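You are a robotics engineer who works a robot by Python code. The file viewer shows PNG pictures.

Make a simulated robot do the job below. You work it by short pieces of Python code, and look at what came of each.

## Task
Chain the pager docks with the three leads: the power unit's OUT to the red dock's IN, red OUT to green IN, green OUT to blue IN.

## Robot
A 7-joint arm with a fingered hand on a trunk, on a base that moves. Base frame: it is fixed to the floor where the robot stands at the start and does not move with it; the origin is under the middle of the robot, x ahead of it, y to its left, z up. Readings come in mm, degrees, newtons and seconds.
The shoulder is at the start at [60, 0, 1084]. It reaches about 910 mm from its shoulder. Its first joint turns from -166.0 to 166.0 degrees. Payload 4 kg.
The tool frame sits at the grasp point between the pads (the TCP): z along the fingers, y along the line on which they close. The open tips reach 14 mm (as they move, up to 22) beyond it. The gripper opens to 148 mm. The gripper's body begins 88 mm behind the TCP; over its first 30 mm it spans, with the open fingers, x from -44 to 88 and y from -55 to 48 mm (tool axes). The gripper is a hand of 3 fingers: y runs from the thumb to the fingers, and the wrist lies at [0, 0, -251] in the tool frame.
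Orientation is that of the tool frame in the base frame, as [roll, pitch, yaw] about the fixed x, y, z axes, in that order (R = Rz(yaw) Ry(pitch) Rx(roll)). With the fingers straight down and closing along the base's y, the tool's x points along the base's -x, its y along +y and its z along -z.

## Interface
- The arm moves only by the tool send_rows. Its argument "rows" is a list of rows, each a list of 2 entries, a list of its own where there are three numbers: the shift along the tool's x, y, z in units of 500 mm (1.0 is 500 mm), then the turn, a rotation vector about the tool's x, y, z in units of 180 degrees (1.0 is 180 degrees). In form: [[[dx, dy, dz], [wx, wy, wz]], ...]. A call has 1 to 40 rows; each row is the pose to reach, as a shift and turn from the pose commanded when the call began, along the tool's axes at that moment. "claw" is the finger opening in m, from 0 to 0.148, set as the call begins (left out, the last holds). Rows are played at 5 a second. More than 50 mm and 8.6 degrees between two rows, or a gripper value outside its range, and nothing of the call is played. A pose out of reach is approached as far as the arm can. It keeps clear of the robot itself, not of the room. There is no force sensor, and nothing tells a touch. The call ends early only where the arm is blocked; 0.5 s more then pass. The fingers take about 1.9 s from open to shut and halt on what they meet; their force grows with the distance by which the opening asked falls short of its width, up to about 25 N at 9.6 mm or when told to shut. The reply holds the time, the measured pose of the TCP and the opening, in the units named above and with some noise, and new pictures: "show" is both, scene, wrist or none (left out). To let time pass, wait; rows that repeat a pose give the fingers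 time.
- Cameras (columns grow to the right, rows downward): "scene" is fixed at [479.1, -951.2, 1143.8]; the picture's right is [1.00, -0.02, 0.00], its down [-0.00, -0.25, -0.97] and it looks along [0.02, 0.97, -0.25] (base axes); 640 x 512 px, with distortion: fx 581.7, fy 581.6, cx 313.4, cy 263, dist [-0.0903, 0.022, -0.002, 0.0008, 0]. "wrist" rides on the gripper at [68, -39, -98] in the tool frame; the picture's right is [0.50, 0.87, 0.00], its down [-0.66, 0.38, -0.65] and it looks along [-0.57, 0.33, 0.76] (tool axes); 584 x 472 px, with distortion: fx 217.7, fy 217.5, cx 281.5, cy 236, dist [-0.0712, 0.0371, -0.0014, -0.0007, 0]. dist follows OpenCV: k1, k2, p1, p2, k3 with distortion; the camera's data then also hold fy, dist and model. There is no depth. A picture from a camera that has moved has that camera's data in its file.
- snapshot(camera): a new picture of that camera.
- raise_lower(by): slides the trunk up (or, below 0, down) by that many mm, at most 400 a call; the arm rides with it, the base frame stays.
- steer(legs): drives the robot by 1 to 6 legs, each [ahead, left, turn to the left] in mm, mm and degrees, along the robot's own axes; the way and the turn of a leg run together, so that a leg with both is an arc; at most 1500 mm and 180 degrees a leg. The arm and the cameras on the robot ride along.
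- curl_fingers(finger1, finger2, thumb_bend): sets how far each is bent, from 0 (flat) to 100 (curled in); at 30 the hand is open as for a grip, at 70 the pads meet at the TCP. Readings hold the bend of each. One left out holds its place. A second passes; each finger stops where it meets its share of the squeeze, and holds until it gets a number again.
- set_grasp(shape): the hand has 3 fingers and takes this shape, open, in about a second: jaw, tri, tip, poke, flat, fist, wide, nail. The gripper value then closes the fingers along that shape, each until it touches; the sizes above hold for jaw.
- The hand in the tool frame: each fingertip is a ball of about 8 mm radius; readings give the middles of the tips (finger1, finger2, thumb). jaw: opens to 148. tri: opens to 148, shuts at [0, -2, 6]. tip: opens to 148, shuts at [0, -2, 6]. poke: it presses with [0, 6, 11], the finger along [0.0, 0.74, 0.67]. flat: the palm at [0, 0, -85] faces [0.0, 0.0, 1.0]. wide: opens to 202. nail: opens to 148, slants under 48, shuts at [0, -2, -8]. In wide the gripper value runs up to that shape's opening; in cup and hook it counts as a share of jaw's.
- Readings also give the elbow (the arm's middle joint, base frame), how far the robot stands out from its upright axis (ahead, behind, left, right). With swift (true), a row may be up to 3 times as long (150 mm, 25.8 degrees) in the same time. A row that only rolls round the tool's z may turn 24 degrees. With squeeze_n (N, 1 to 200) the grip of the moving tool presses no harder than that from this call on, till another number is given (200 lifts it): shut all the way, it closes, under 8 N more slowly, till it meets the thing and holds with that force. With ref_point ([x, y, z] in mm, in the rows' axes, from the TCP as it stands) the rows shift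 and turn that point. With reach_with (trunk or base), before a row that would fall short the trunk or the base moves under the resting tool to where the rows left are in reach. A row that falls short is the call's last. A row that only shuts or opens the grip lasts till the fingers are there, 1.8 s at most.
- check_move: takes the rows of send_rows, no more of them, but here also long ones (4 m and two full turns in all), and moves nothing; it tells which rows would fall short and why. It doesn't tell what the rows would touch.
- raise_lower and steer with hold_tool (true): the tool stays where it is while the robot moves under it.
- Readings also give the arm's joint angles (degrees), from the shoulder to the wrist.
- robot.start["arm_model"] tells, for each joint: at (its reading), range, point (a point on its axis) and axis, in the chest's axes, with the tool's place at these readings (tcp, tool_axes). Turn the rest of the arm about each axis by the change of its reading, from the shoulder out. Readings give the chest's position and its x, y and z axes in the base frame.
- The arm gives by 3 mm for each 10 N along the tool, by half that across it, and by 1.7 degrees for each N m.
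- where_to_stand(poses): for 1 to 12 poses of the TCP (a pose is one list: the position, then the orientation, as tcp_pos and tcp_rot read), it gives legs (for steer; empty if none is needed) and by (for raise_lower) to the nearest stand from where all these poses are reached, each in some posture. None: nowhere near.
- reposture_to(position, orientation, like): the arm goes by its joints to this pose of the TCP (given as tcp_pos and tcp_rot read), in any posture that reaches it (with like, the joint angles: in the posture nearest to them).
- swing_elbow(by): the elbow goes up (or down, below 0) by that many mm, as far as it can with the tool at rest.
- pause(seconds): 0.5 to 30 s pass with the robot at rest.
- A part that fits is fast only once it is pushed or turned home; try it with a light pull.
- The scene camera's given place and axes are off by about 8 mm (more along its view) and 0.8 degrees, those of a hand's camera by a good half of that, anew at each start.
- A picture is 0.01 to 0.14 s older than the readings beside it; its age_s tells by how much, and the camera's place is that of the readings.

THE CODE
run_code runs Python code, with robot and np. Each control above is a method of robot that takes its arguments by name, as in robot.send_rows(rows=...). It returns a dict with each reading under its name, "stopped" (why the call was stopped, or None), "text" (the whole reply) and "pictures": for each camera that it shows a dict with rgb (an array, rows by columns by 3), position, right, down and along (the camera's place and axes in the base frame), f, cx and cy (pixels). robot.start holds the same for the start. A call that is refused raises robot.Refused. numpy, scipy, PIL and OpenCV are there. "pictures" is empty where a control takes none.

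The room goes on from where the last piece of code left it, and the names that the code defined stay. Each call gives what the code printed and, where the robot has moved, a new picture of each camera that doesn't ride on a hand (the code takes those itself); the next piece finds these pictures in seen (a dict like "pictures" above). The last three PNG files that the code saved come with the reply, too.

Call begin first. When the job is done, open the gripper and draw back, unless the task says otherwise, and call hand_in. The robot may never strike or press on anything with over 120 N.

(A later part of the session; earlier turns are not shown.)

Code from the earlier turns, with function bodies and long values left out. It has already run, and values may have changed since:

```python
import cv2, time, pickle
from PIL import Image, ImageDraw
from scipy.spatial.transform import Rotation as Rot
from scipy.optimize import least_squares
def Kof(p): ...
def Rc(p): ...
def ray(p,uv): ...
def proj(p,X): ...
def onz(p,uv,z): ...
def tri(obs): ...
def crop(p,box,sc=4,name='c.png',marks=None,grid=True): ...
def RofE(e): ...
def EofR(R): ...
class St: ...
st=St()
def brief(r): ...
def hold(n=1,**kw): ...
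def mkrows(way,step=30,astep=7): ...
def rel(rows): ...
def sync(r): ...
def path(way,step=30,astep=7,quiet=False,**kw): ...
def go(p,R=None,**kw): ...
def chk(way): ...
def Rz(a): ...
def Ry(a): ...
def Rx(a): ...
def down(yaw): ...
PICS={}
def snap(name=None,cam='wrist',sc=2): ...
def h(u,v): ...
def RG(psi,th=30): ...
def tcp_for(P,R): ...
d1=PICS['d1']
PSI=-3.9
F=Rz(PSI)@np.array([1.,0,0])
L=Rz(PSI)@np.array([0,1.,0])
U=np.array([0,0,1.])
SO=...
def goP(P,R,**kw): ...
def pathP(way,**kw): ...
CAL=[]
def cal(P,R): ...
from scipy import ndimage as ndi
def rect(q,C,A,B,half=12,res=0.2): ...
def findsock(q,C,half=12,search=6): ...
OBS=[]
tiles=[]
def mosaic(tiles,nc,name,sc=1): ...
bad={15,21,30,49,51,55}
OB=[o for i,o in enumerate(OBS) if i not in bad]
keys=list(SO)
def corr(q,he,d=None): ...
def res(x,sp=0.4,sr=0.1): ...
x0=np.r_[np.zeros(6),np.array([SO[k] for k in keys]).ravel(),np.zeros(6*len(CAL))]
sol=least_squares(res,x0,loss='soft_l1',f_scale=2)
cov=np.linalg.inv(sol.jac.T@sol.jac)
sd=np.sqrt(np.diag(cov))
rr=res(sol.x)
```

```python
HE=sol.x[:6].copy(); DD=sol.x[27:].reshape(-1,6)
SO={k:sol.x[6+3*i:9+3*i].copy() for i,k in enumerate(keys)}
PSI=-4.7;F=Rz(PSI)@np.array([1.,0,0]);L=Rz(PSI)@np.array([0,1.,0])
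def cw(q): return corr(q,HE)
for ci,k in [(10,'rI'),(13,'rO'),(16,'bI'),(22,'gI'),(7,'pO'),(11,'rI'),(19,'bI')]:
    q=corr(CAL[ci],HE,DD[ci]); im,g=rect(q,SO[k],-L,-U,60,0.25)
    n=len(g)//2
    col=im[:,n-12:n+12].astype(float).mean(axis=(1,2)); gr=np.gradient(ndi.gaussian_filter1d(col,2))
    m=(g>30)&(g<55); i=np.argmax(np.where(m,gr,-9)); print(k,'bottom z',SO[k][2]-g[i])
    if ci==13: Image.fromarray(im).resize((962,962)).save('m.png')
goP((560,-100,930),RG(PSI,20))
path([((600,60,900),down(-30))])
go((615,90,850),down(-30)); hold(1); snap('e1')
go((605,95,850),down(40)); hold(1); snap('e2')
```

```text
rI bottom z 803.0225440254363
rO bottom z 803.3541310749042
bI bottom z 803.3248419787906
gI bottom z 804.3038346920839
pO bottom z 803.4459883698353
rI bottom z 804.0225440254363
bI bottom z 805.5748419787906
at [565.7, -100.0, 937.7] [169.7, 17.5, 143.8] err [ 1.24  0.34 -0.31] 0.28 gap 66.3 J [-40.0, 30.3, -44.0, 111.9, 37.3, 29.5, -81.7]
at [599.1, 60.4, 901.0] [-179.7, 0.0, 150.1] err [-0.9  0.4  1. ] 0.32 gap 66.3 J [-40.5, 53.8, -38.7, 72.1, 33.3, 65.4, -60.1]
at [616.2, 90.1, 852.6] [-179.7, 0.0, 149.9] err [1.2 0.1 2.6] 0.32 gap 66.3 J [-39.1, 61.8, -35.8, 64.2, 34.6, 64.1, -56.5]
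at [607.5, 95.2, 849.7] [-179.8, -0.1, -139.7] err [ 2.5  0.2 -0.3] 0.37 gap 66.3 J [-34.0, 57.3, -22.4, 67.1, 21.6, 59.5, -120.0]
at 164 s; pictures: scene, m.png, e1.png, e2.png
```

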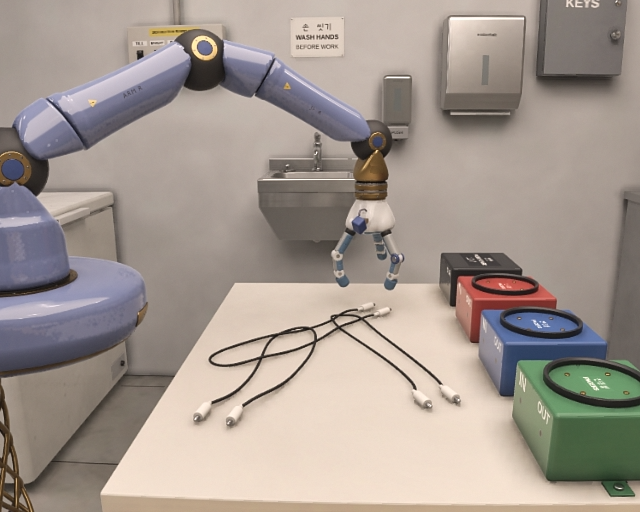

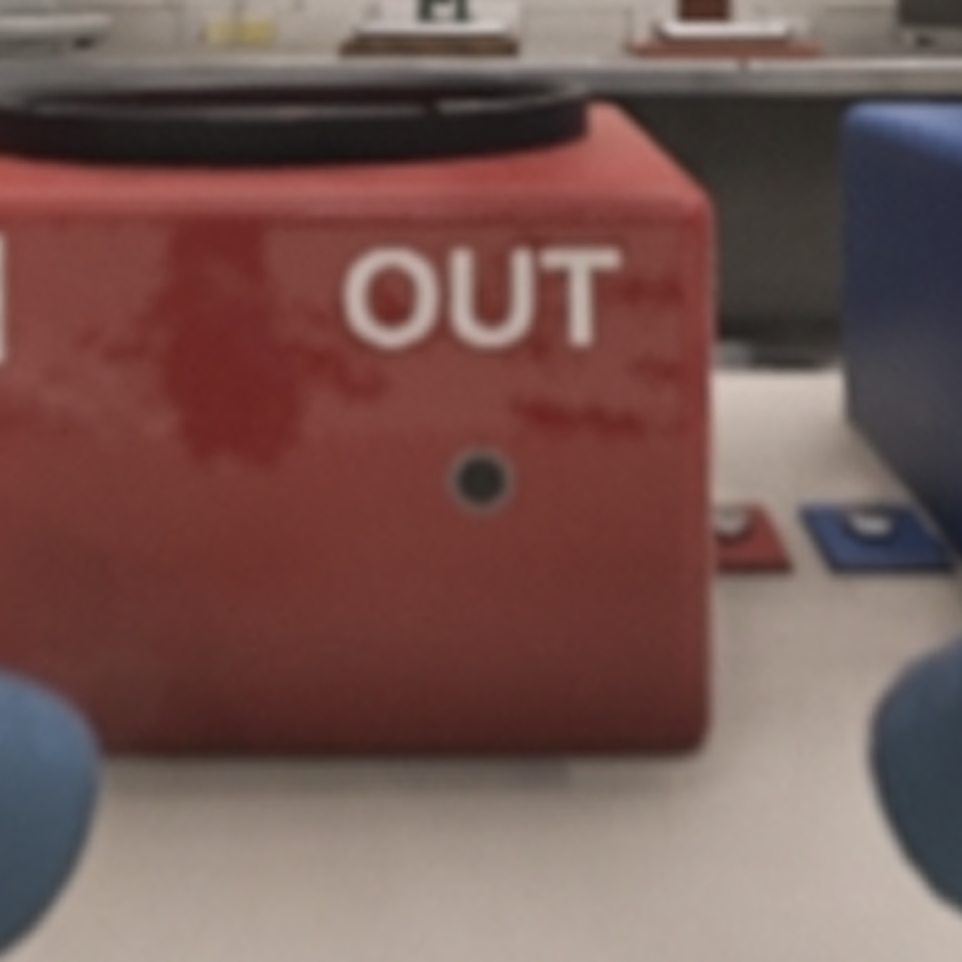

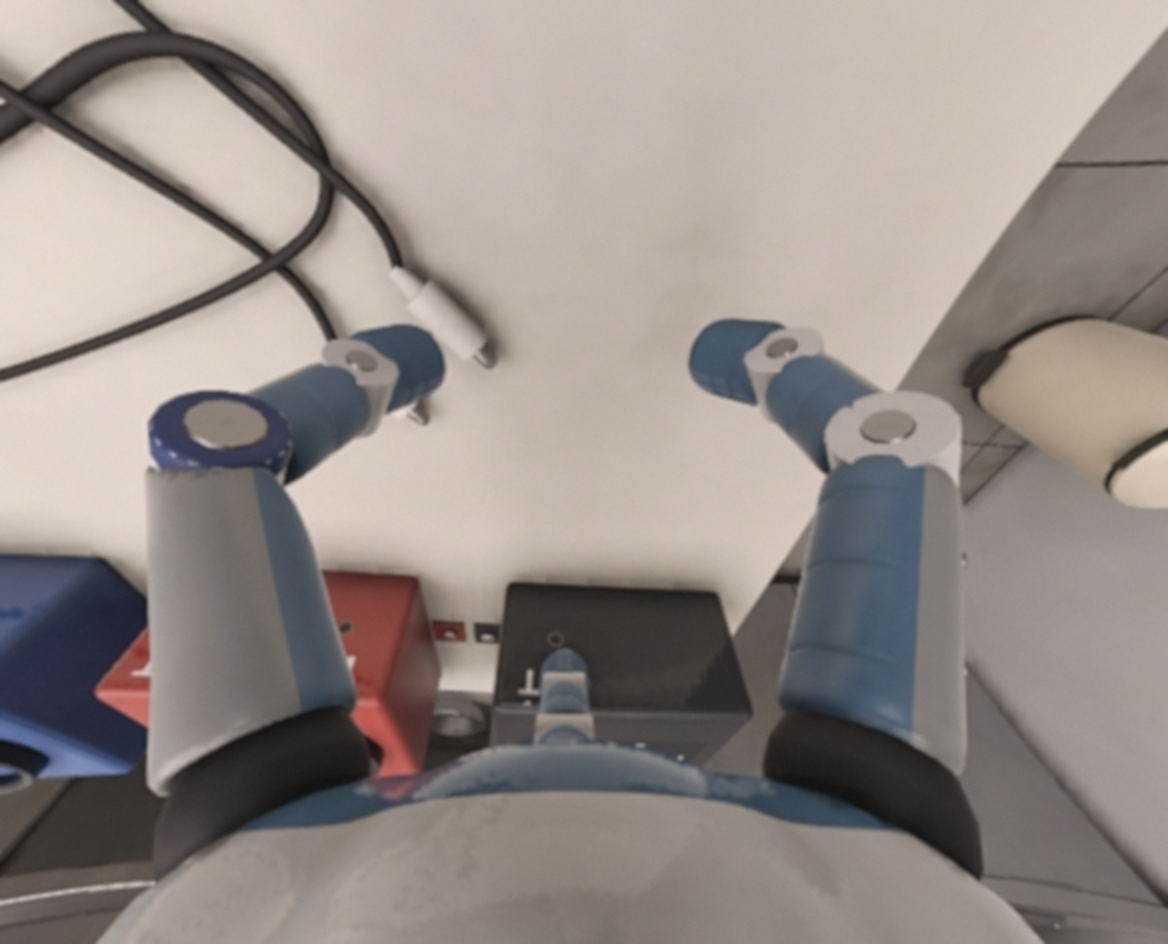

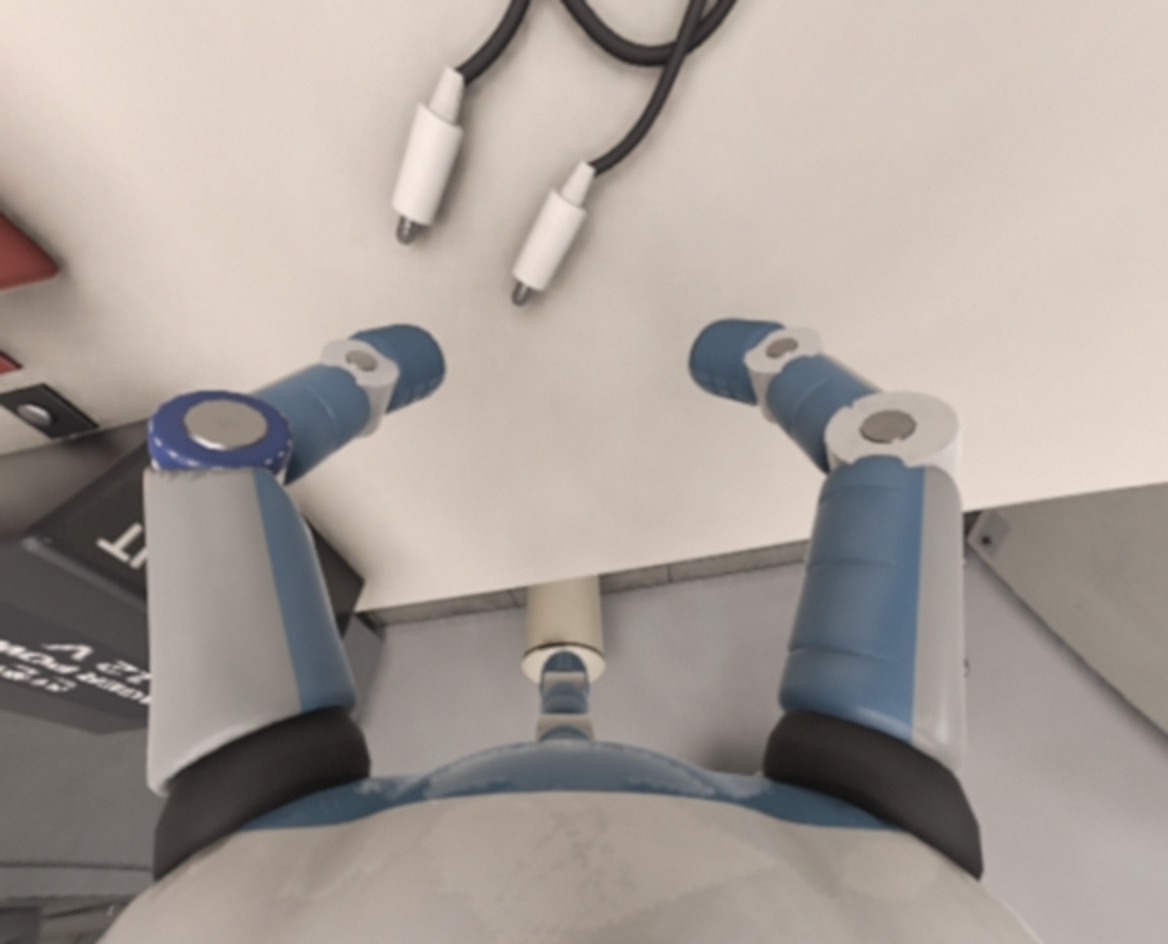

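```python
e1,e2=cw(PICS['e1']),cw(PICS['e2']); sI,sP=corr(CAL[5],HE,DD[5]),corr(CAL[6],HE,DD[6])
print('C1 tip',tri([(e1,h(487,359)),(e2,h(520,296))]))
print('C1 tail',tri([(e1,h(397,271)),(e2,h(587,168))]))
print('C2 tip',tri([(e1,h(420,417)),(e2,h(406,234)),(sI,h(782,151)),(sP,h(264,154))]))
def top(qs,C,psi=0,half=40,res=0.125,name='m.png',marks=None,ticks=10):
    A=Rz(psi)@np.array([0,-1.,0]);B=Rz(psi)@np.array([-1.,0,0]);T=[]
    for q in qs:
        im,g=rect(q,np.array(C,float),A,B,half,res); im=im.copy(); n=len(g)//2
        for a in np.arange(-(half//ticks)*ticks,half+1,ticks):
            for b in np.arange(-(half//ticks)*ticks,half+1,ticks):
                cv2.circle(im,(int(n+a/res),int(n+b/res)),2 if (a or b) else 4,(255,0,255),-1 if (a or b) else 1)
        if marks is not None:
            for m in np.atleast_2d(marks):
                d=m-C; cv2.circle(im,(int(round(n+d@A/res)),int(round(n+d@B/res))),3,(0,160,0),-1)
        T.append(im)
    mosaic(T,min(len(T),2),name)
top([e1,e2],(590,50,808),half=60,res=0.2)
crop(PICS['e1'],(0,0,220,190),5,'c.png')
```

```text
C1 tip (array([609.64,  63.74, 806.75]), [array([0.3, 0.5]), array([ 0.4, -0.5])])
C1 tail (array([578.51,  37.82, 806.12]), [array([-0.4, -0.5]), array([-0.4,  0.5])])
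C2 tip (array([635.61,  34.02, 806.26]), [array([0.7, 1.1]), array([-1., -1.]), array([ 1.2, -1.1]), array([-1.3, -2. ])])
at 164 s; pictures: m.png, c.png
```

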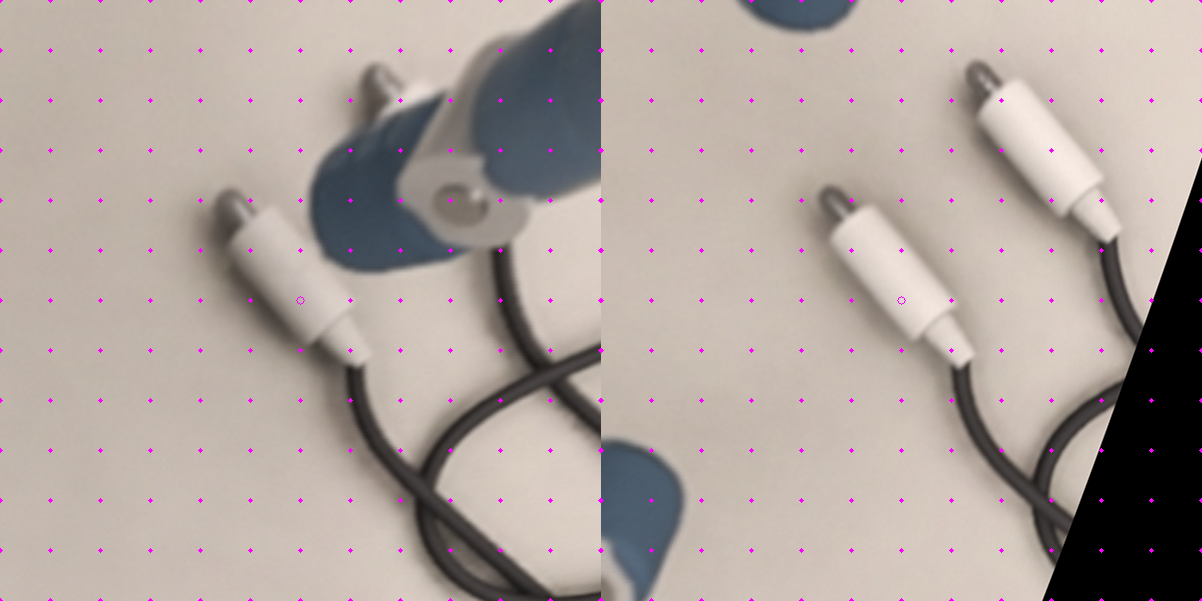

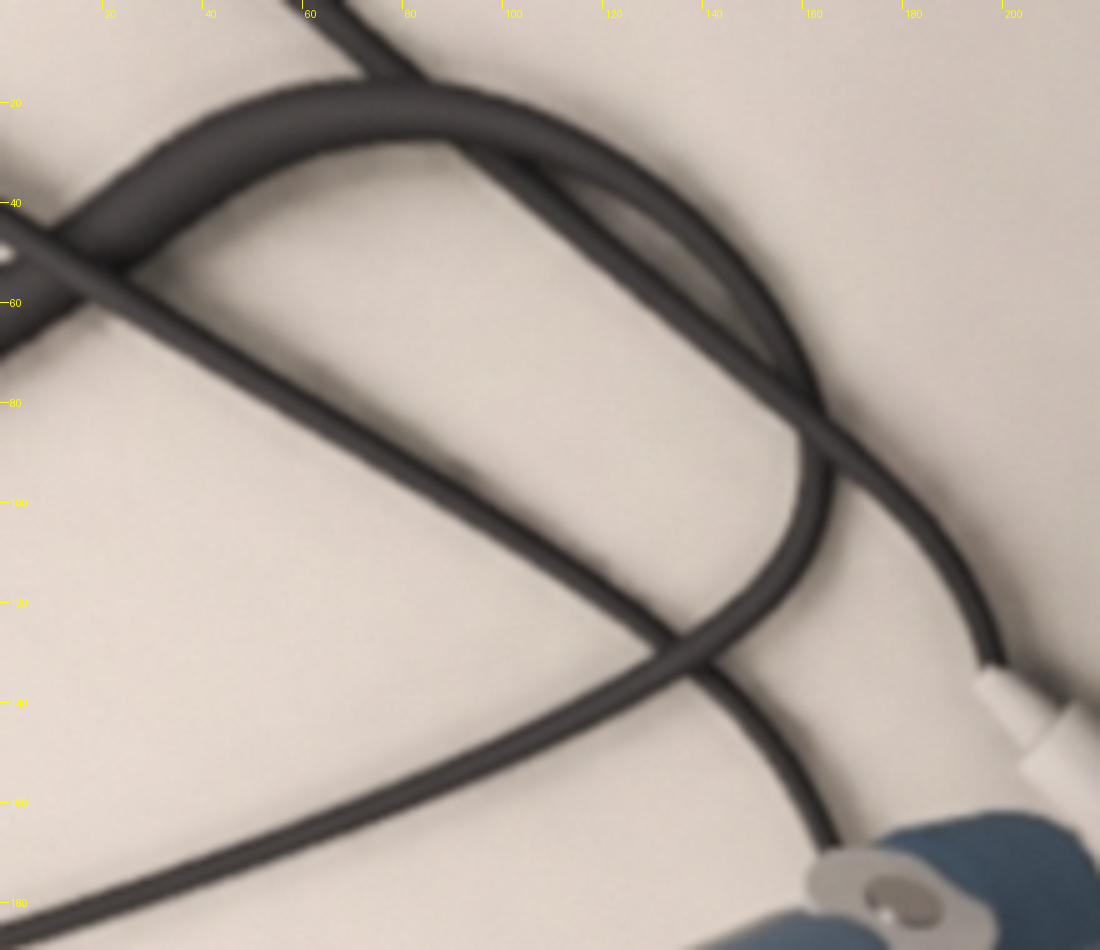

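```python
TH=24
ZP=806.4
def plug_from(q,tipuv,tailuv,z=ZP):
    a=onz(q,tipuv,z);b=onz(q,tailuv,z);d=(a-b)/np.linalg.norm(a-b)
    print('len',np.linalg.norm(a-b)); return a-d*6.75,d   # front face centre, direction
def outline(P0,d,cam):
    # silhouette polylines of plug with front face centre P0, direction d
    v=P0-cam; n=np.cross(d,v); n/=np.linalg.norm(n); m=np.cross(n,d); ls=[]
    t=np.linspace(0,2*np.pi,33)
    for s0,s1,r0,r1 in [(0,6.75,2.75,2.75),(-26,0,5.7,5.7),(-36,-26,2.5,3.7)]:
        for sg in(1,-1): ls.append(np.array([P0+d*s0+sg*n*r0,P0+d*s1+sg*n*r1]))
    for s,r in [(0,5.7),(-26,5.7),(-36,2.5)]: ls.append(P0+d*s+r*(np.cos(t)[:,None]*n+np.sin(t)[:,None]*m))
    c=P0+d*6.75; w=np.cross(n,(c-cam)/np.linalg.norm(c-cam)); ls.append(c+2.75*(np.cos(t)[:,None]*n+np.sin(t)[:,None]*w))
    return ls
def view(q,C,hw=45,sc=8,lines=(),pts=(),name=None,hh=None,gain=1):
    u,v=np.round(proj(q,C)).astype(int); hh=hh or hw
    im=Image.fromarray(np.clip(q['rgb']*float(gain),0,255).astype(np.uint8)).crop((u-hw,v-hh,u+hw,v+hh)).resize((2*hw*sc,2*hh*sc),Image.BICUBIC); d=ImageDraw.Draw(im)
    f=lambda X:[((a-u+hw+.5)*sc,(b-v+hh+.5)*sc) for a,b in np.atleast_2d(proj(q,X))]
    for l in lines: d.line(f(l),fill=(0,200,0))
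    for X in pts:
        x,y=f(X)[0]; d.line([(x-6,y),(x+6,y)],fill=(255,0,255)); d.line([(x,y-6),(x,y+6)],fill=(255,0,255))
    for a in range((u-hw)//10*10+10,u+hw,10):
        x=(a-u+hw+.5)*sc; d.line([(x,0),(x,8)],fill=(255,255,0)); d.text((x+2,8),str(a),fill=(255,255,0))
    for b in range((v-hh)//10*10+10,v+hh,10):
        y=(b-v+hh+.5)*sc; d.line([(0,y),(8,y)],fill=(255,255,0)); d.text((10,y-5),str(b),fill=(255,255,0))
    if name: im.save(name)
    return np.array(im)
P0,d=plug_from(e2,h(520,296),h(587,168))
print(P0,d); psi=np.degrees(np.arctan2(d[1],d[0]))
mosaic([view(q,P0-12*d,45,6,outline(P0,d,q['position'])) for q in(e1,e2)],2,'m.png')
robot.curl_fingers(finger1=61,thumb_bend=61)
PT=np.array([6.3,-3.6,6.])
G=P0-16*d
goP(G+25*U,RG(psi,TH));hold(1)
q=cw(snap('f1'));view(q,G,70,6,outline(P0,d,q['position']),name='c.png'); print(st.last['fingertips'])
```

```text
len 41.41033067234904
[604.89  59.77 806.4 ] [0.77 0.64 0.  ]
at [597.8, 52.6, 839.7] [167.6, 20.8, -172.3] err [ 1.97  0.41 -0.13] 0.31 gap 28.6 J [-20.4, 42.5, -8.6, 101.7, 49.3, 20.4, -128.9]
[[22.8, 13.3, 6.8], [-96.7, 55.9, -14.4], [-0.3, -24.5, 6.3]]
at 166 s; pictures: scene, m.png, f1.png, c.png
```

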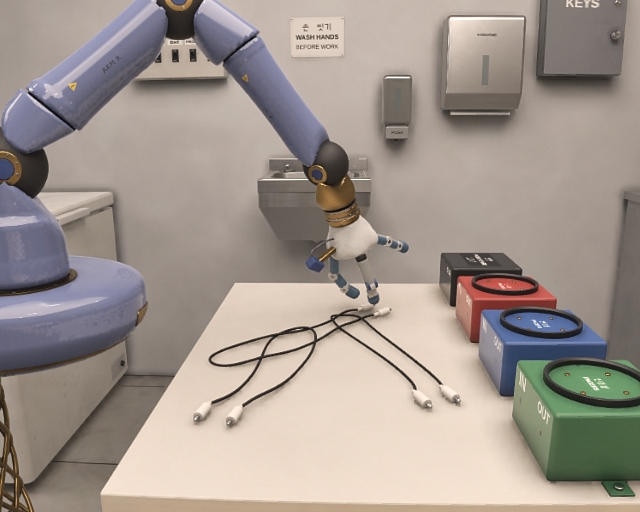

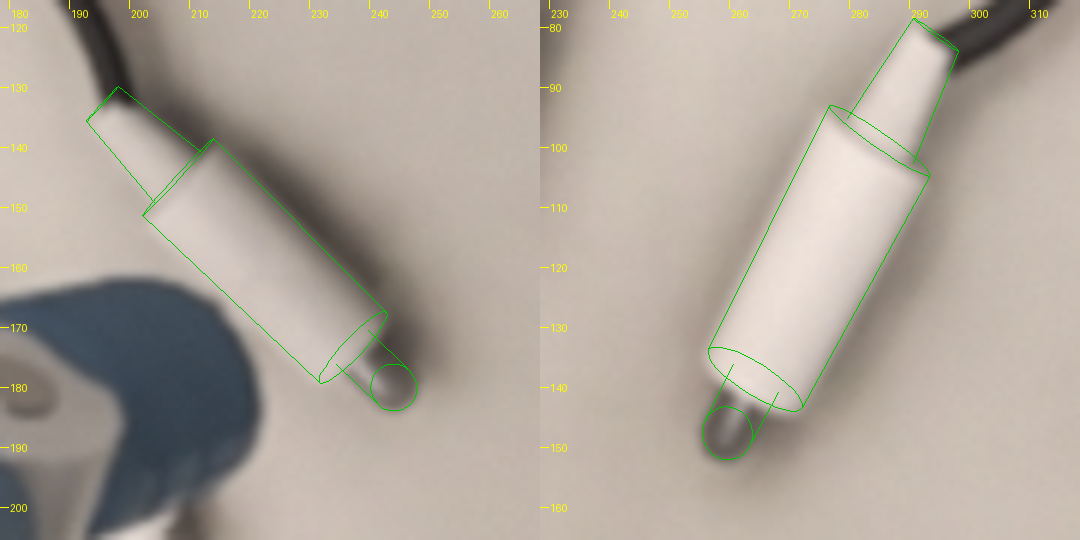

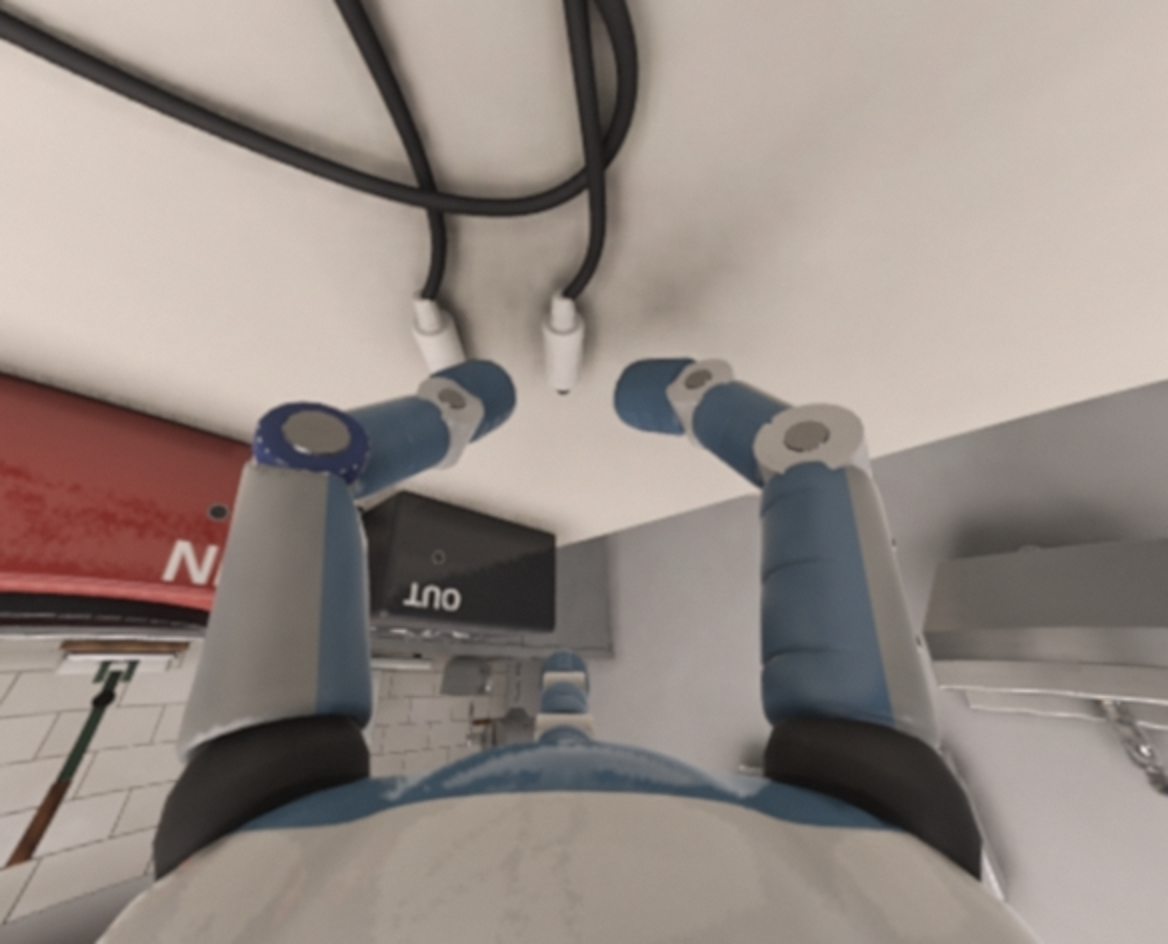

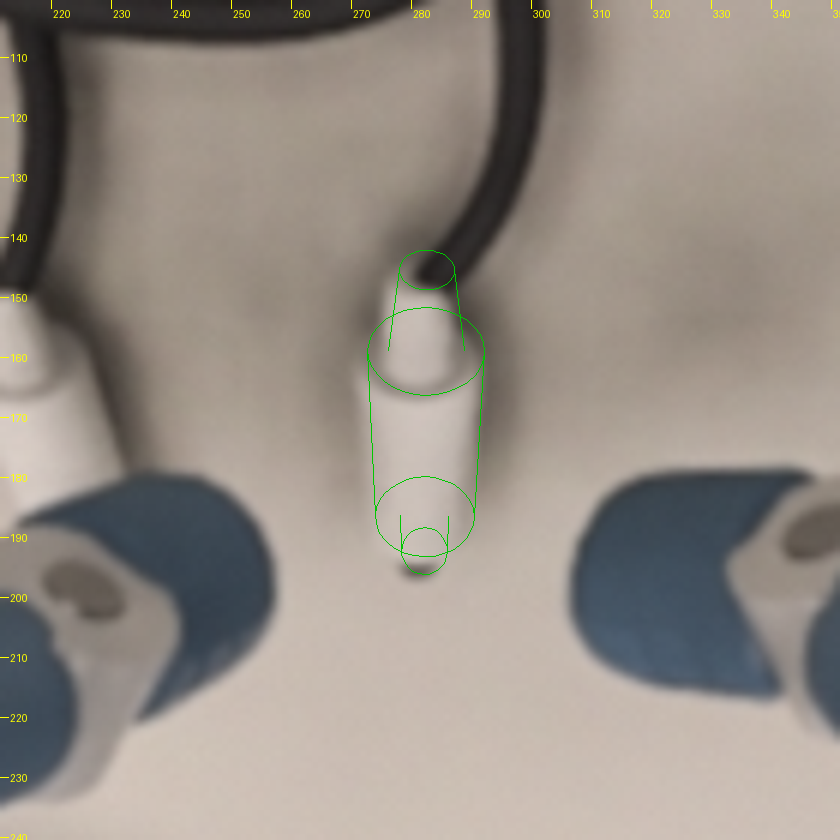

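```python
def Pm(r=None):
    r=r or st.last; return np.array(r['tcp_pos'])+RofE(r['tcp_rot'])@PT
def Pc(): return st.p+st.R@PT
def tipsW(r=None):
    r=r or st.last; return np.array(r['tcp_pos'])+np.array(r['fingertips'])@RofE(r['tcp_rot']).T
def curl(b=None,**kw):
    if b is not None: kw.update(finger1=b,thumb_bend=b)
    r=robot.curl_fingers(**kw); st.last=r; print('curl',r['bend'],r['fingertips'],r['finger_gap']); return r
curl(63.5)
Rg=RG(psi,TH)
off=np.array([-1.0,0,0])
for dz in [12,7,5,4,3,2,1]:
    r=goP(G+off+dz*U,Rg,quiet=True,step=10); T=tipsW()
    print(dz,Pm()-G,r['fingertips'][0],r['fingertips'][2],'tips z',T[0,2].round(1),T[2,2].round(1))
q=cw(snap('f2'));view(q,G,70,6,outline(P0,d,q['position']),name='c.png')
```

```text
curl [63.0, 0.0, 63.0] [[17.8, 10.5, 6.0], [-96.7, 55.9, -14.4], [0.6, -21.3, 5.9]] 21.2
12 [ 0.6  -0.14 12.77] [17.8, 10.5, 6.0] [0.6, -21.3, 5.9] tips z 817.9 817.8
7 [1.5  0.56 7.27] [17.8, 10.5, 6.0] [0.6, -21.3, 5.9] tips z 812.4 812.3
5 [ 1.3  -0.34  6.57] [17.8, 10.5, 6.0] [0.6, -21.3, 5.9] tips z 811.7 811.6
4 [0.8  0.76 5.57] [17.8, 10.5, 6.0] [0.6, -21.3, 5.9] tips z 810.7 810.6
3 [ 1.5  -1.24  4.17] [17.8, 10.5, 6.0] [0.8, -20.5, 4.9] tips z 809.3 810.2
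2 [ 0.51 -0.68  4.88] [17.9, 11.0, 6.1] [-0.5, -20.8, 6.2] tips z 809.9 810.2
1 [ 0.62 -1.23  5.26] [17.2, 10.3, 7.5] [0.6, -20.3, 5.8] tips z 809.2 810.6
at 172 s; pictures: scene, f2.png, c.png
```

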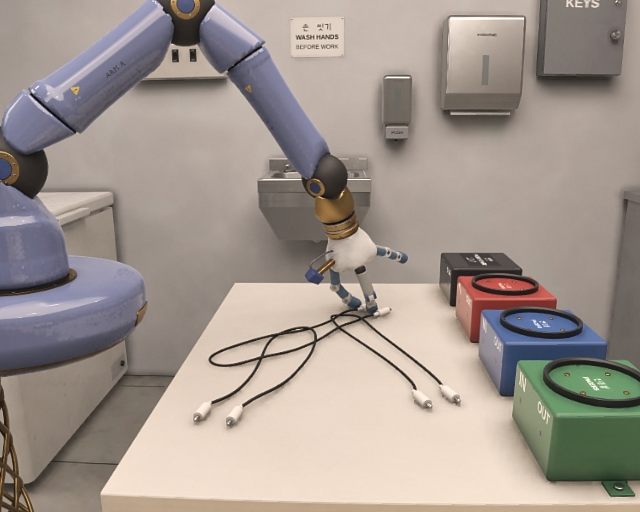

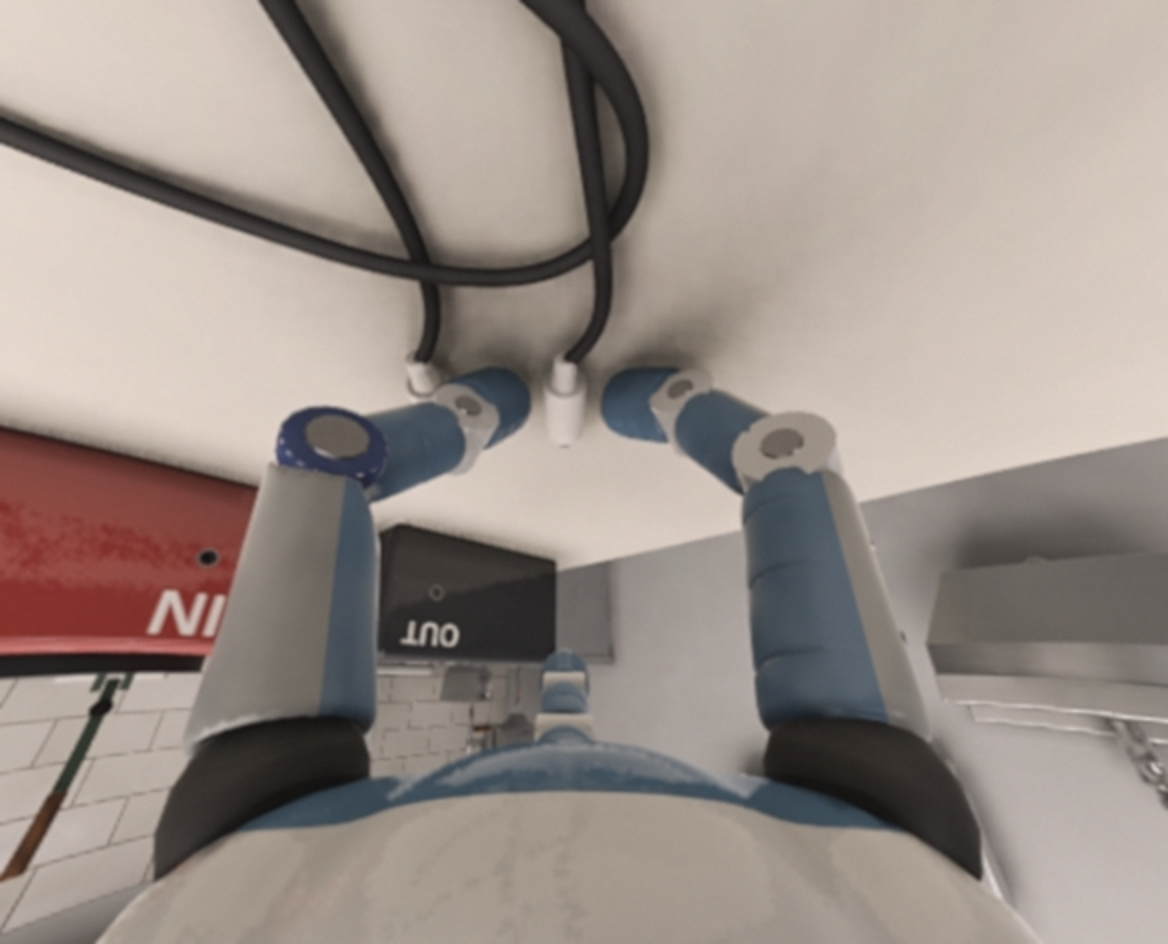

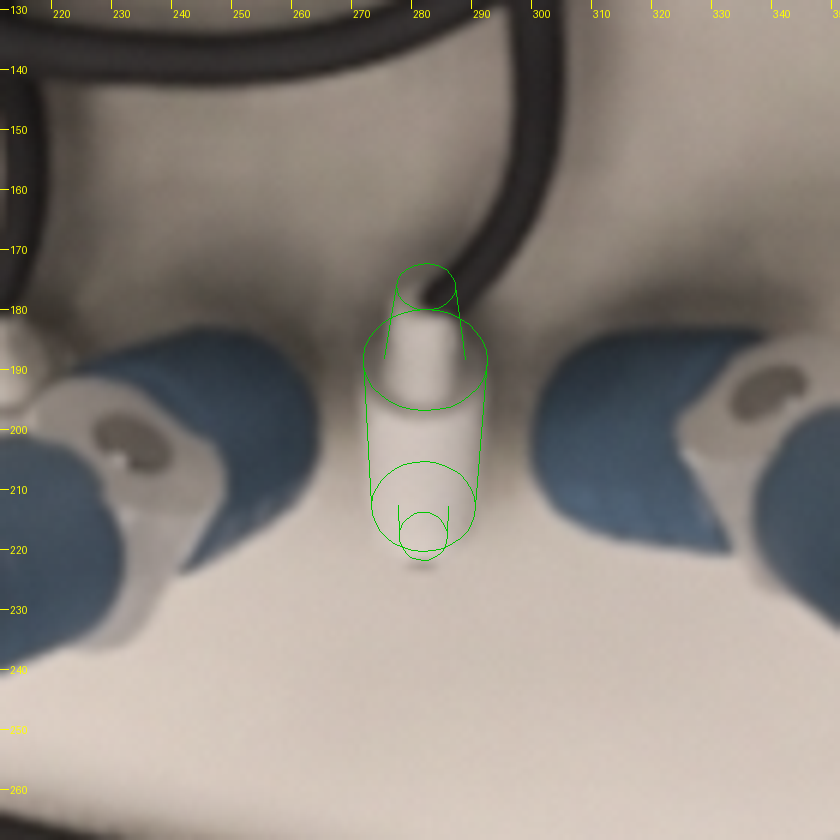

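```python
goP(G+off+2*U,Rg,quiet=True)
T=[]
for b in [66,68,71,75]:
    curl(b); print(Pm()-G,tipsW()[[0,2],2]); q=cw(snap()); T.append(view(q,G,45,5,outline(P0,d,q['position'])))
for dz in [10,25]:
    r=goP(G+off+dz*U,Rg,step=5); print(r['fingertips']); q=cw(snap()); T.append(view(q,Pm()-3.5*U,45,5))
mosaic(T,3,'m.png')
```

```text
curl [65.0, 0.0, 65.0] [[21.1, 2.5, 4.5], [-96.7, 55.9, -14.4], [0.6, -17.7, 7.0]] 14.8
[0.61 0.46 5.47] [809.19 810.17]
curl [70.0, 0.0, 63.0] [[10.5, 0.2, 4.3], [-96.7, 55.9, -14.4], [0.1, -18.7, 4.7]] 6.8
[-0.01  0.97  5.27] [812.5  812.01]
curl [67.0, 0.0, 70.0] [[10.2, 10.4, 4.4], [-96.7, 55.9, -14.4], [-0.7, -7.2, 7.2]] 6.3
[2.3  1.98 5.66] [814.98 812.71]
curl [67.0, 0.0, 71.0] [[10.0, 9.1, 5.7], [-96.7, 55.9, -14.4], [0.0, -4.8, 5.6]] 2.2
[0.8  0.8  4.46] [812.44 813.2 ]
at [596.4, 52.2, 826.0] [167.6, 20.6, -172.2] err [1.57 0.01 1.17] 0.34 gap 2.2 J [-18.6, 44.0, -6.0, 101.9, 49.9, 18.3, -130.5]
[[12.6, 3.8, 6.4], [-96.7, 55.9, -14.4], [0.8, -7.0, 6.7]]
at [597.2, 52.0, 841.0] [167.6, 20.6, -172.2] err [ 2.37 -0.19  1.17] 0.34 gap 2.1 J [-21.1, 42.5, -9.4, 102.0, 50.9, 20.8, -130.4]
[[13.9, 2.9, 5.5], [-96.7, 55.9, -14.4], [0.8, -7.0, 6.7]]
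at 179 s; pictures: scene, m.png
```

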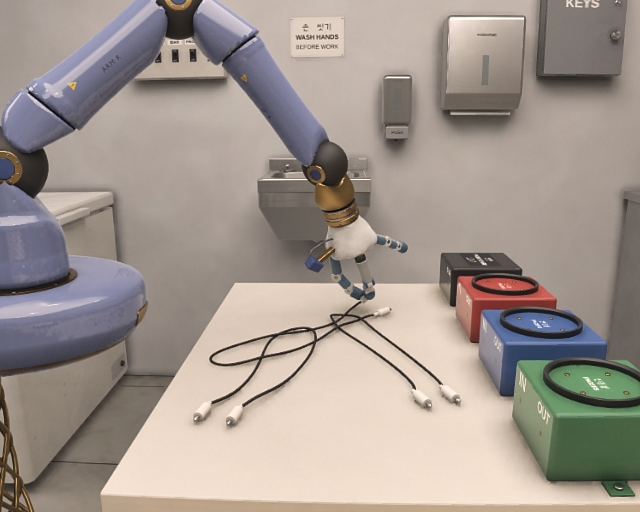

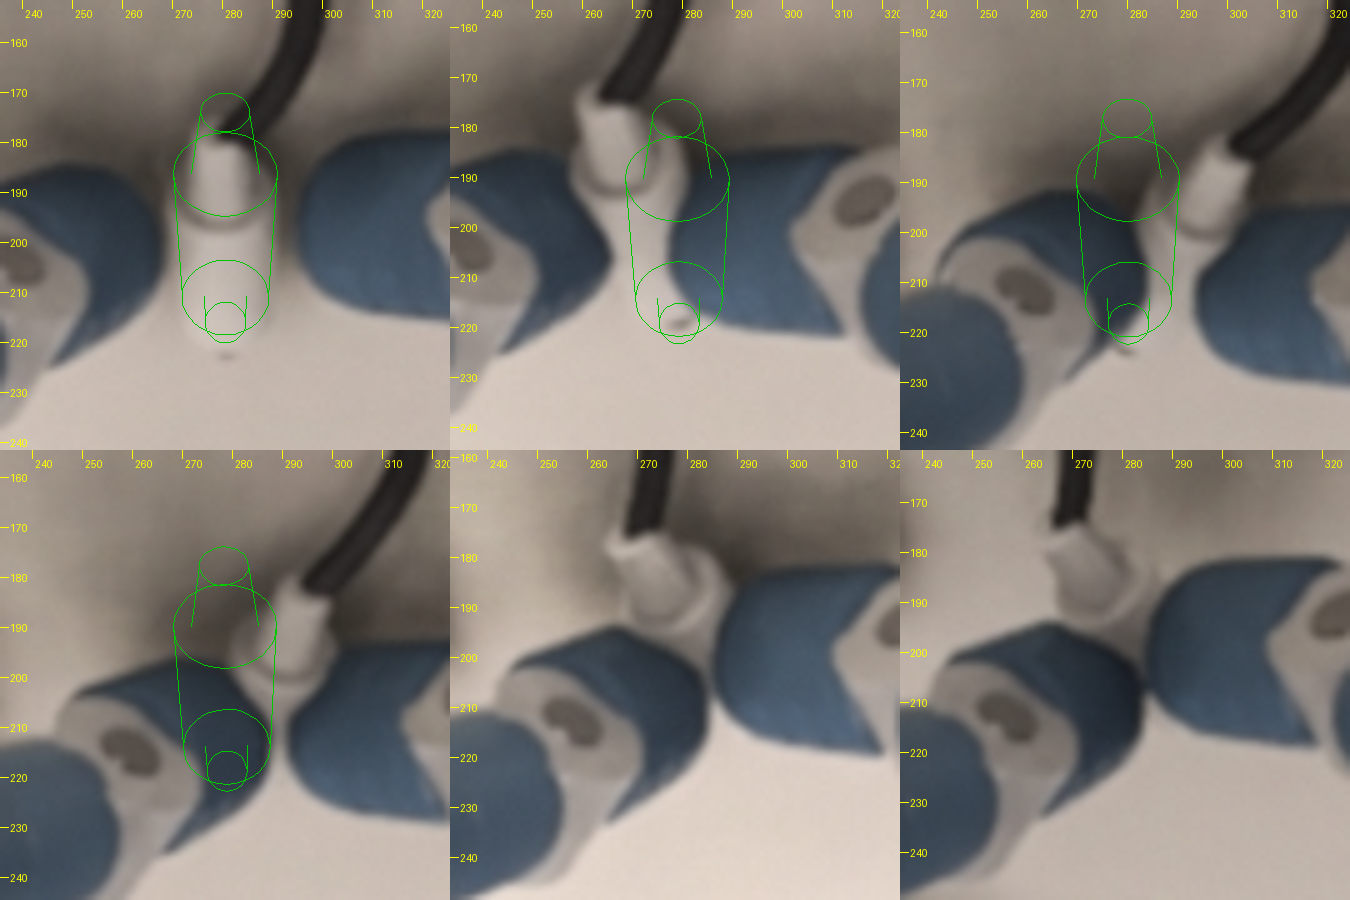

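```python
s=snap(cam='scene'); view(s,Pm(),40,12,name='c.png')
q=cw(snap('f3')); print(st.last['text'])
```

```text
t: 179.1
tcp_pos: [597.2, 52.0, 841.0]
tcp_rot: [167.6, 20.6, -172.2]
finger_gap: 2.1
shape: fingers
bend: [67.0, 0.0, 70.0]
fingertips: [[13.9, 2.9, 5.5], [-96.7, 55.9, -14.4], [0.8, -7.0, 6.7]]
joint angles: [-21.1, 42.5, -9.4, 102.0, 50.9, 20.8, -130.4]
elbow: [298.2, -40.7, 1309.9]
joints allow a turn about the tool's z of: [320.0, -140.0]
trunk travel left (down, up): [-519.0, 71.0]
robot x, y, heading: [-2.1, -128.1, -0.1]
stands out: [685.0, 285.0, 324.0, 279.0]
chest position: [0.7, -128.3, 1084.2]
chest axes: [[1.0, 0.0024, -0.0002], [-0.0024, 1.0, -0.0001], [0.0002, 0.0001, 1.0]]
at 179 s; pictures: c.png, f3.png
```

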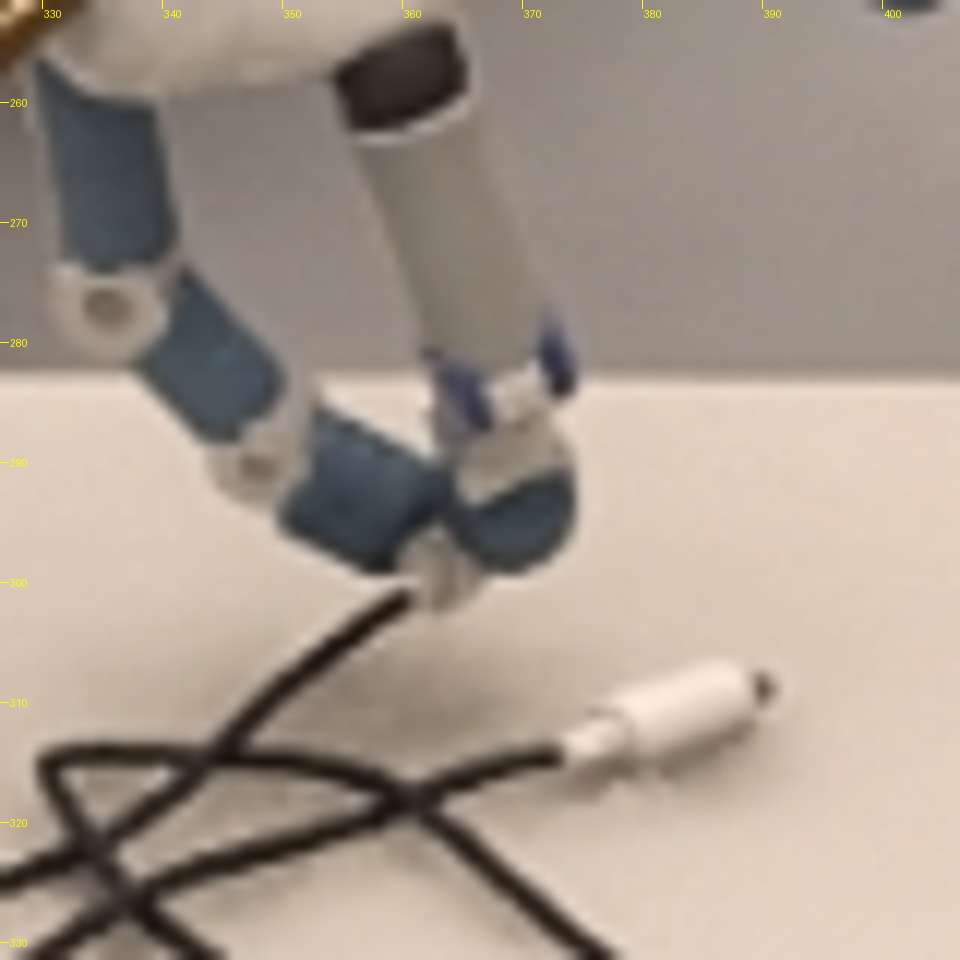

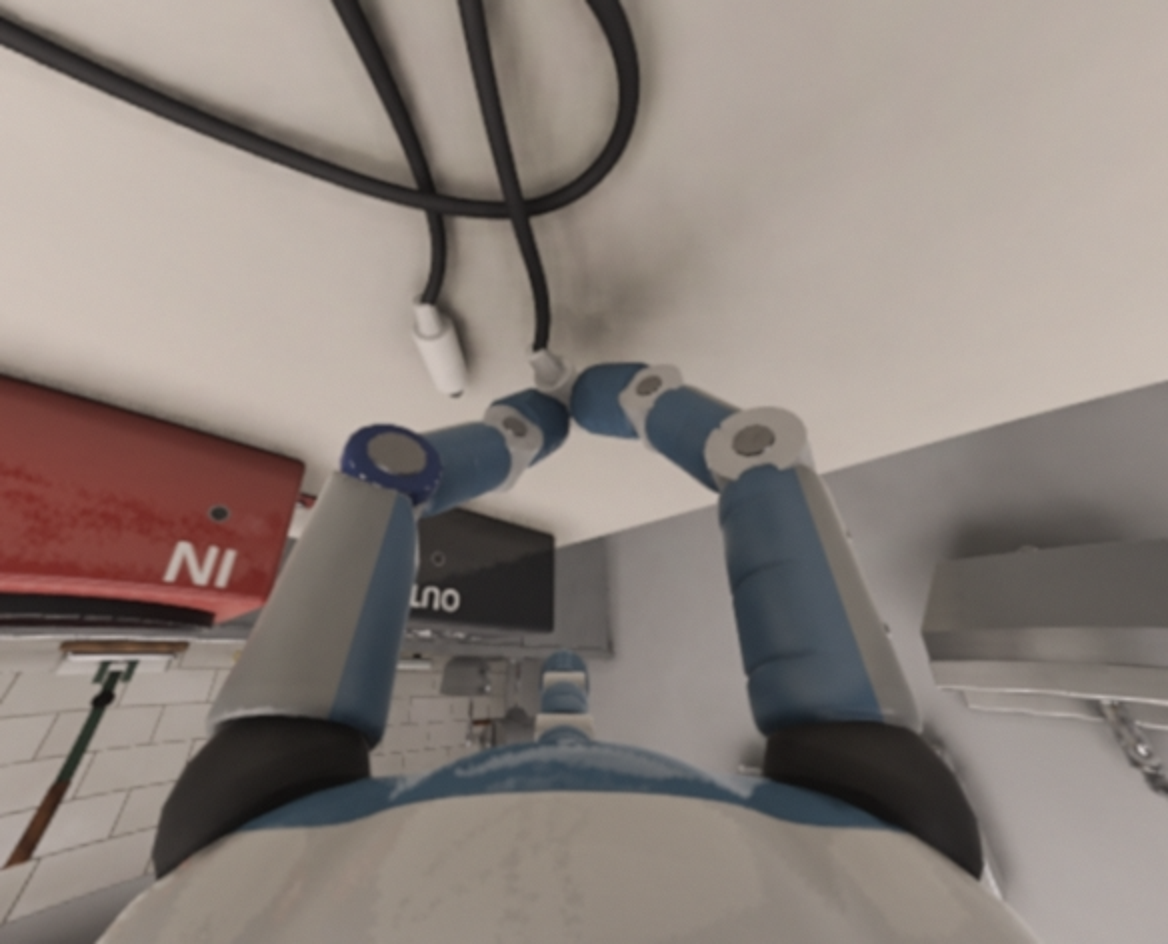

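```python
Rg=RG(-25,TH)
goP((635,105,828),Rg,step=15,astep=5); print(st.last['fingertips'])
q=cw(snap()); T=[view(q,Pm()-3.5*U,45,5)]
goP((635,105,816),Rg,step=4); print(st.last['fingertips'],Pm())
q=cw(snap()); T.append(view(q,Pm()-3.5*U,45,5))
s=snap(cam='scene'); T.append(view(s,Pm(),25,9))
mosaic(T,3,'m.png')
```

```text
at [640.6, 104.0, 838.1] [167.5, 20.4, 122.7] err [1.82 0.8  1.67] 0.23 gap 0.1 J [-60.3, 69.0, -56.9, 77.8, 47.6, 43.1, -31.9]
[[10.9, -2.7, 3.3], [-96.7, 55.9, -14.4], [0.3, -2.9, 4.7]]
at [639.5, 102.9, 824.7] [167.4, 20.5, 122.8] err [ 0.72 -0.3   0.27] 0.17 gap 0.1 J [-60.0, 69.8, -55.9, 78.0, 48.0, 41.8, -32.1]
[[10.9, -2.7, 3.3], [-96.7, 55.9, -14.4], [0.3, -2.9, 4.7]] [635.71 104.71 816.27]
at 183 s; pictures: scene, m.png
```

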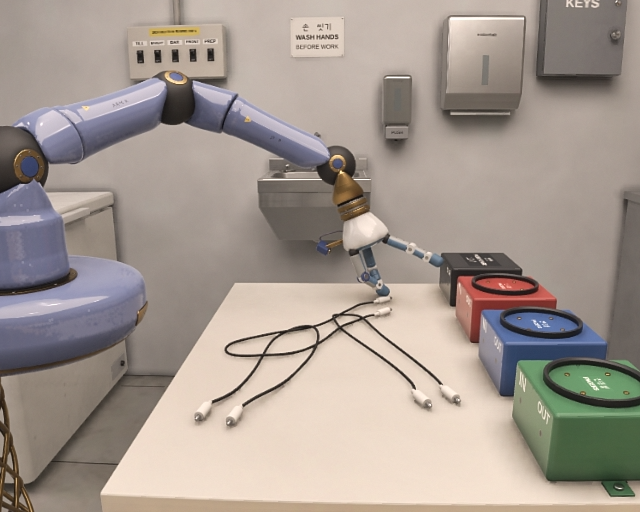

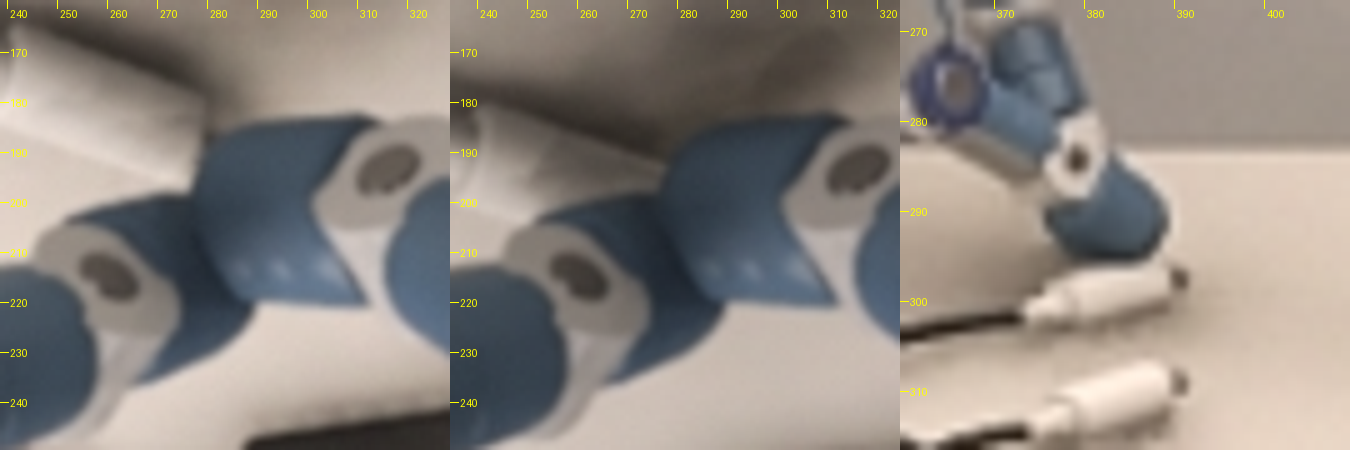

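```python
goP((620,100,900),RG(0,TH))
def tp(r): return '%s %s gap %s'%(r['bend'],r['fingertips'],r['finger_gap'])
for n in [4,10,200]:
    robot.curl_fingers(finger1=62,finger2=0,thumb_bend=62); robot.pause(seconds=1)
    hold(1,squeeze_n=n)
    r=robot.curl_fingers(finger1=78,thumb_bend=78); print(n,'T+1',tp(r))
    for i in range(3): r=robot.pause(seconds=0.7); print('    ',tp(r))
for n in [4,10,200]:
    robot.curl_fingers(finger1=62,thumb_bend=0); robot.curl_fingers(finger2=62); robot.pause(seconds=1.5)
    hold(1,squeeze_n=n)
    r=robot.curl_fingers(finger1=78,finger2=78); print(n,'1+2',tp(r))
    for i in range(3): r=robot.pause(seconds=0.7); print('    ',tp(r))
    robot.curl_fingers(finger1=62,finger2=62)
q=snap('g1')
```

```text
at [626.8, 100.6, 908.1] [167.3, 20.5, 147.8] err [ 2.61  0.63 -0.33] 0.24 gap 0.1 J [-57.9, 51.0, -49.4, 89.9, 45.9, 35.8, -65.6]
4 T+1 [69.0, 0.0, 66.0] [[11.1, 5.4, 1.8], [-96.7, 55.9, -14.4], [0.7, -14.4, 4.7]] gap 7.5
     [72.0, 0.0, 68.0] [[6.3, 4.5, 0.3], [-96.7, 55.9, -14.4], [0.1, -7.3, 4.1]] gap 0.0
     [72.0, 0.0, 75.0] [[5.8, 4.8, 0.1], [-96.7, 55.9, -14.4], [0.3, -4.7, 2.3]] gap 0.0
     [72.0, 0.0, 75.0] [[5.8, 4.8, 0.1], [-96.7, 55.9, -14.4], [0.3, -4.7, 2.3]] gap 0.0
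10 T+1 [71.0, 0.0, 75.0] [[6.4, 6.4, 0.9], [-96.7, 55.9, -14.4], [-0.1, -4.1, 2.1]] gap 0.0
     [71.0, 0.0, 73.0] [[6.2, 6.3, 0.0], [-96.7, 55.9, -14.4], [-0.3, -2.3, 1.5]] gap 0.0
     [71.0, 0.0, 73.0] [[6.2, 6.3, 0.0], [-96.7, 55.9, -14.4], [-0.3, -2.3, 1.5]] gap 0.0
     [71.0, 0.0, 73.0] [[6.2, 6.3, 0.0], [-96.7, 55.9, -14.4], [-0.3, -2.3, 1.5]] gap 0.0
200 T+1 [72.0, 0.0, 74.0] [[4.9, 6.2, 2.4], [-96.7, 55.9, -14.4], [-0.3, -3.0, 1.4]] gap 0.0
     [72.0, 0.0, 74.0] [[4.9, 6.2, 2.4], [-96.7, 55.9, -14.4], [-0.3, -3.0, 1.4]] gap 0.0
     [72.0, 0.0, 74.0] [[4.9, 6.2, 2.4], [-96.7, 55.9, -14.4], [-0.3, -3.0, 1.4]] gap 0.0
     [72.0, 0.0, 74.0] [[4.9, 6.2, 2.4], [-96.7, 55.9, -14.4], [-0.3, -3.0, 1.4]] gap 0.0
4 1+2 [69.0, 69.0, 1.0] [[10.7, 6.5, 2.7], [-11.1, 5.3, 1.9], [-0.8, -111.7, -13.7]] gap 105.0
     [72.0, 72.0, 1.0] [[7.1, 4.0, -0.3], [-7.1, 4.4, 0.5], [-0.8, -111.7, -13.7]] gap 101.7
     [72.0, 72.0, 1.0] [[5.6, 2.2, 0.6], [-6.6, 3.3, -0.3], [-0.8, -111.7, -13.7]] gap 100.4
     [72.0, 72.0, 1.0] [[5.6, 2.2, 0.6], [-5.6, 2.2, 0.2], [-0.8, -111.7, -13.7]] gap 100.3
10 1+2 [72.0, 72.0, 1.0] [[6.1, 2.1, -0.4], [-6.2, 2.1, 0.0], [-0.8, -111.7, -13.7]] gap 100.4
     [73.0, 73.0, 1.0] [[5.8, 0.4, -0.6], [-5.4, 1.4, 0.1], [-0.8, -111.7, -13.7]] gap 98.9
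     [73.0, 73.0, 1.0] [[5.8, 0.4, -0.6], [-5.4, 1.4, 0.1], [-0.8, -111.7, -13.7]] gap 98.9
     [73.0, 73.0, 1.0] [[5.8, 0.4, -0.6], [-5.4, 1.4, 0.1], [-0.8, -111.7, -13.7]] gap 98.9
200 1+2 [73.0, 73.0, 1.0] [[5.8, -1.1, 1.8], [-5.1, -1.3, -0.5], [-0.8, -111.7, -13.7]] gap 97.1
     [73.0, 73.0, 1.0] [[5.8, -1.1, 1.8], [-5.1, -1.3, -0.5], [-0.8, -111.7, -13.7]] gap 97.1
     [73.0, 73.0, 1.0] [[5.8, -1.1, 1.8], [-5.1, -1.3, -0.5], [-0.8, -111.7, -13.7]] gap 97.1
     [73.0, 73.0, 1.0] [[5.8, -1.1, 1.8], [-5.1, -1.3, -0.5], [-0.8, -111.7, -13.7]] gap 97.1
at 226 s; pictures: scene, g1.png
```

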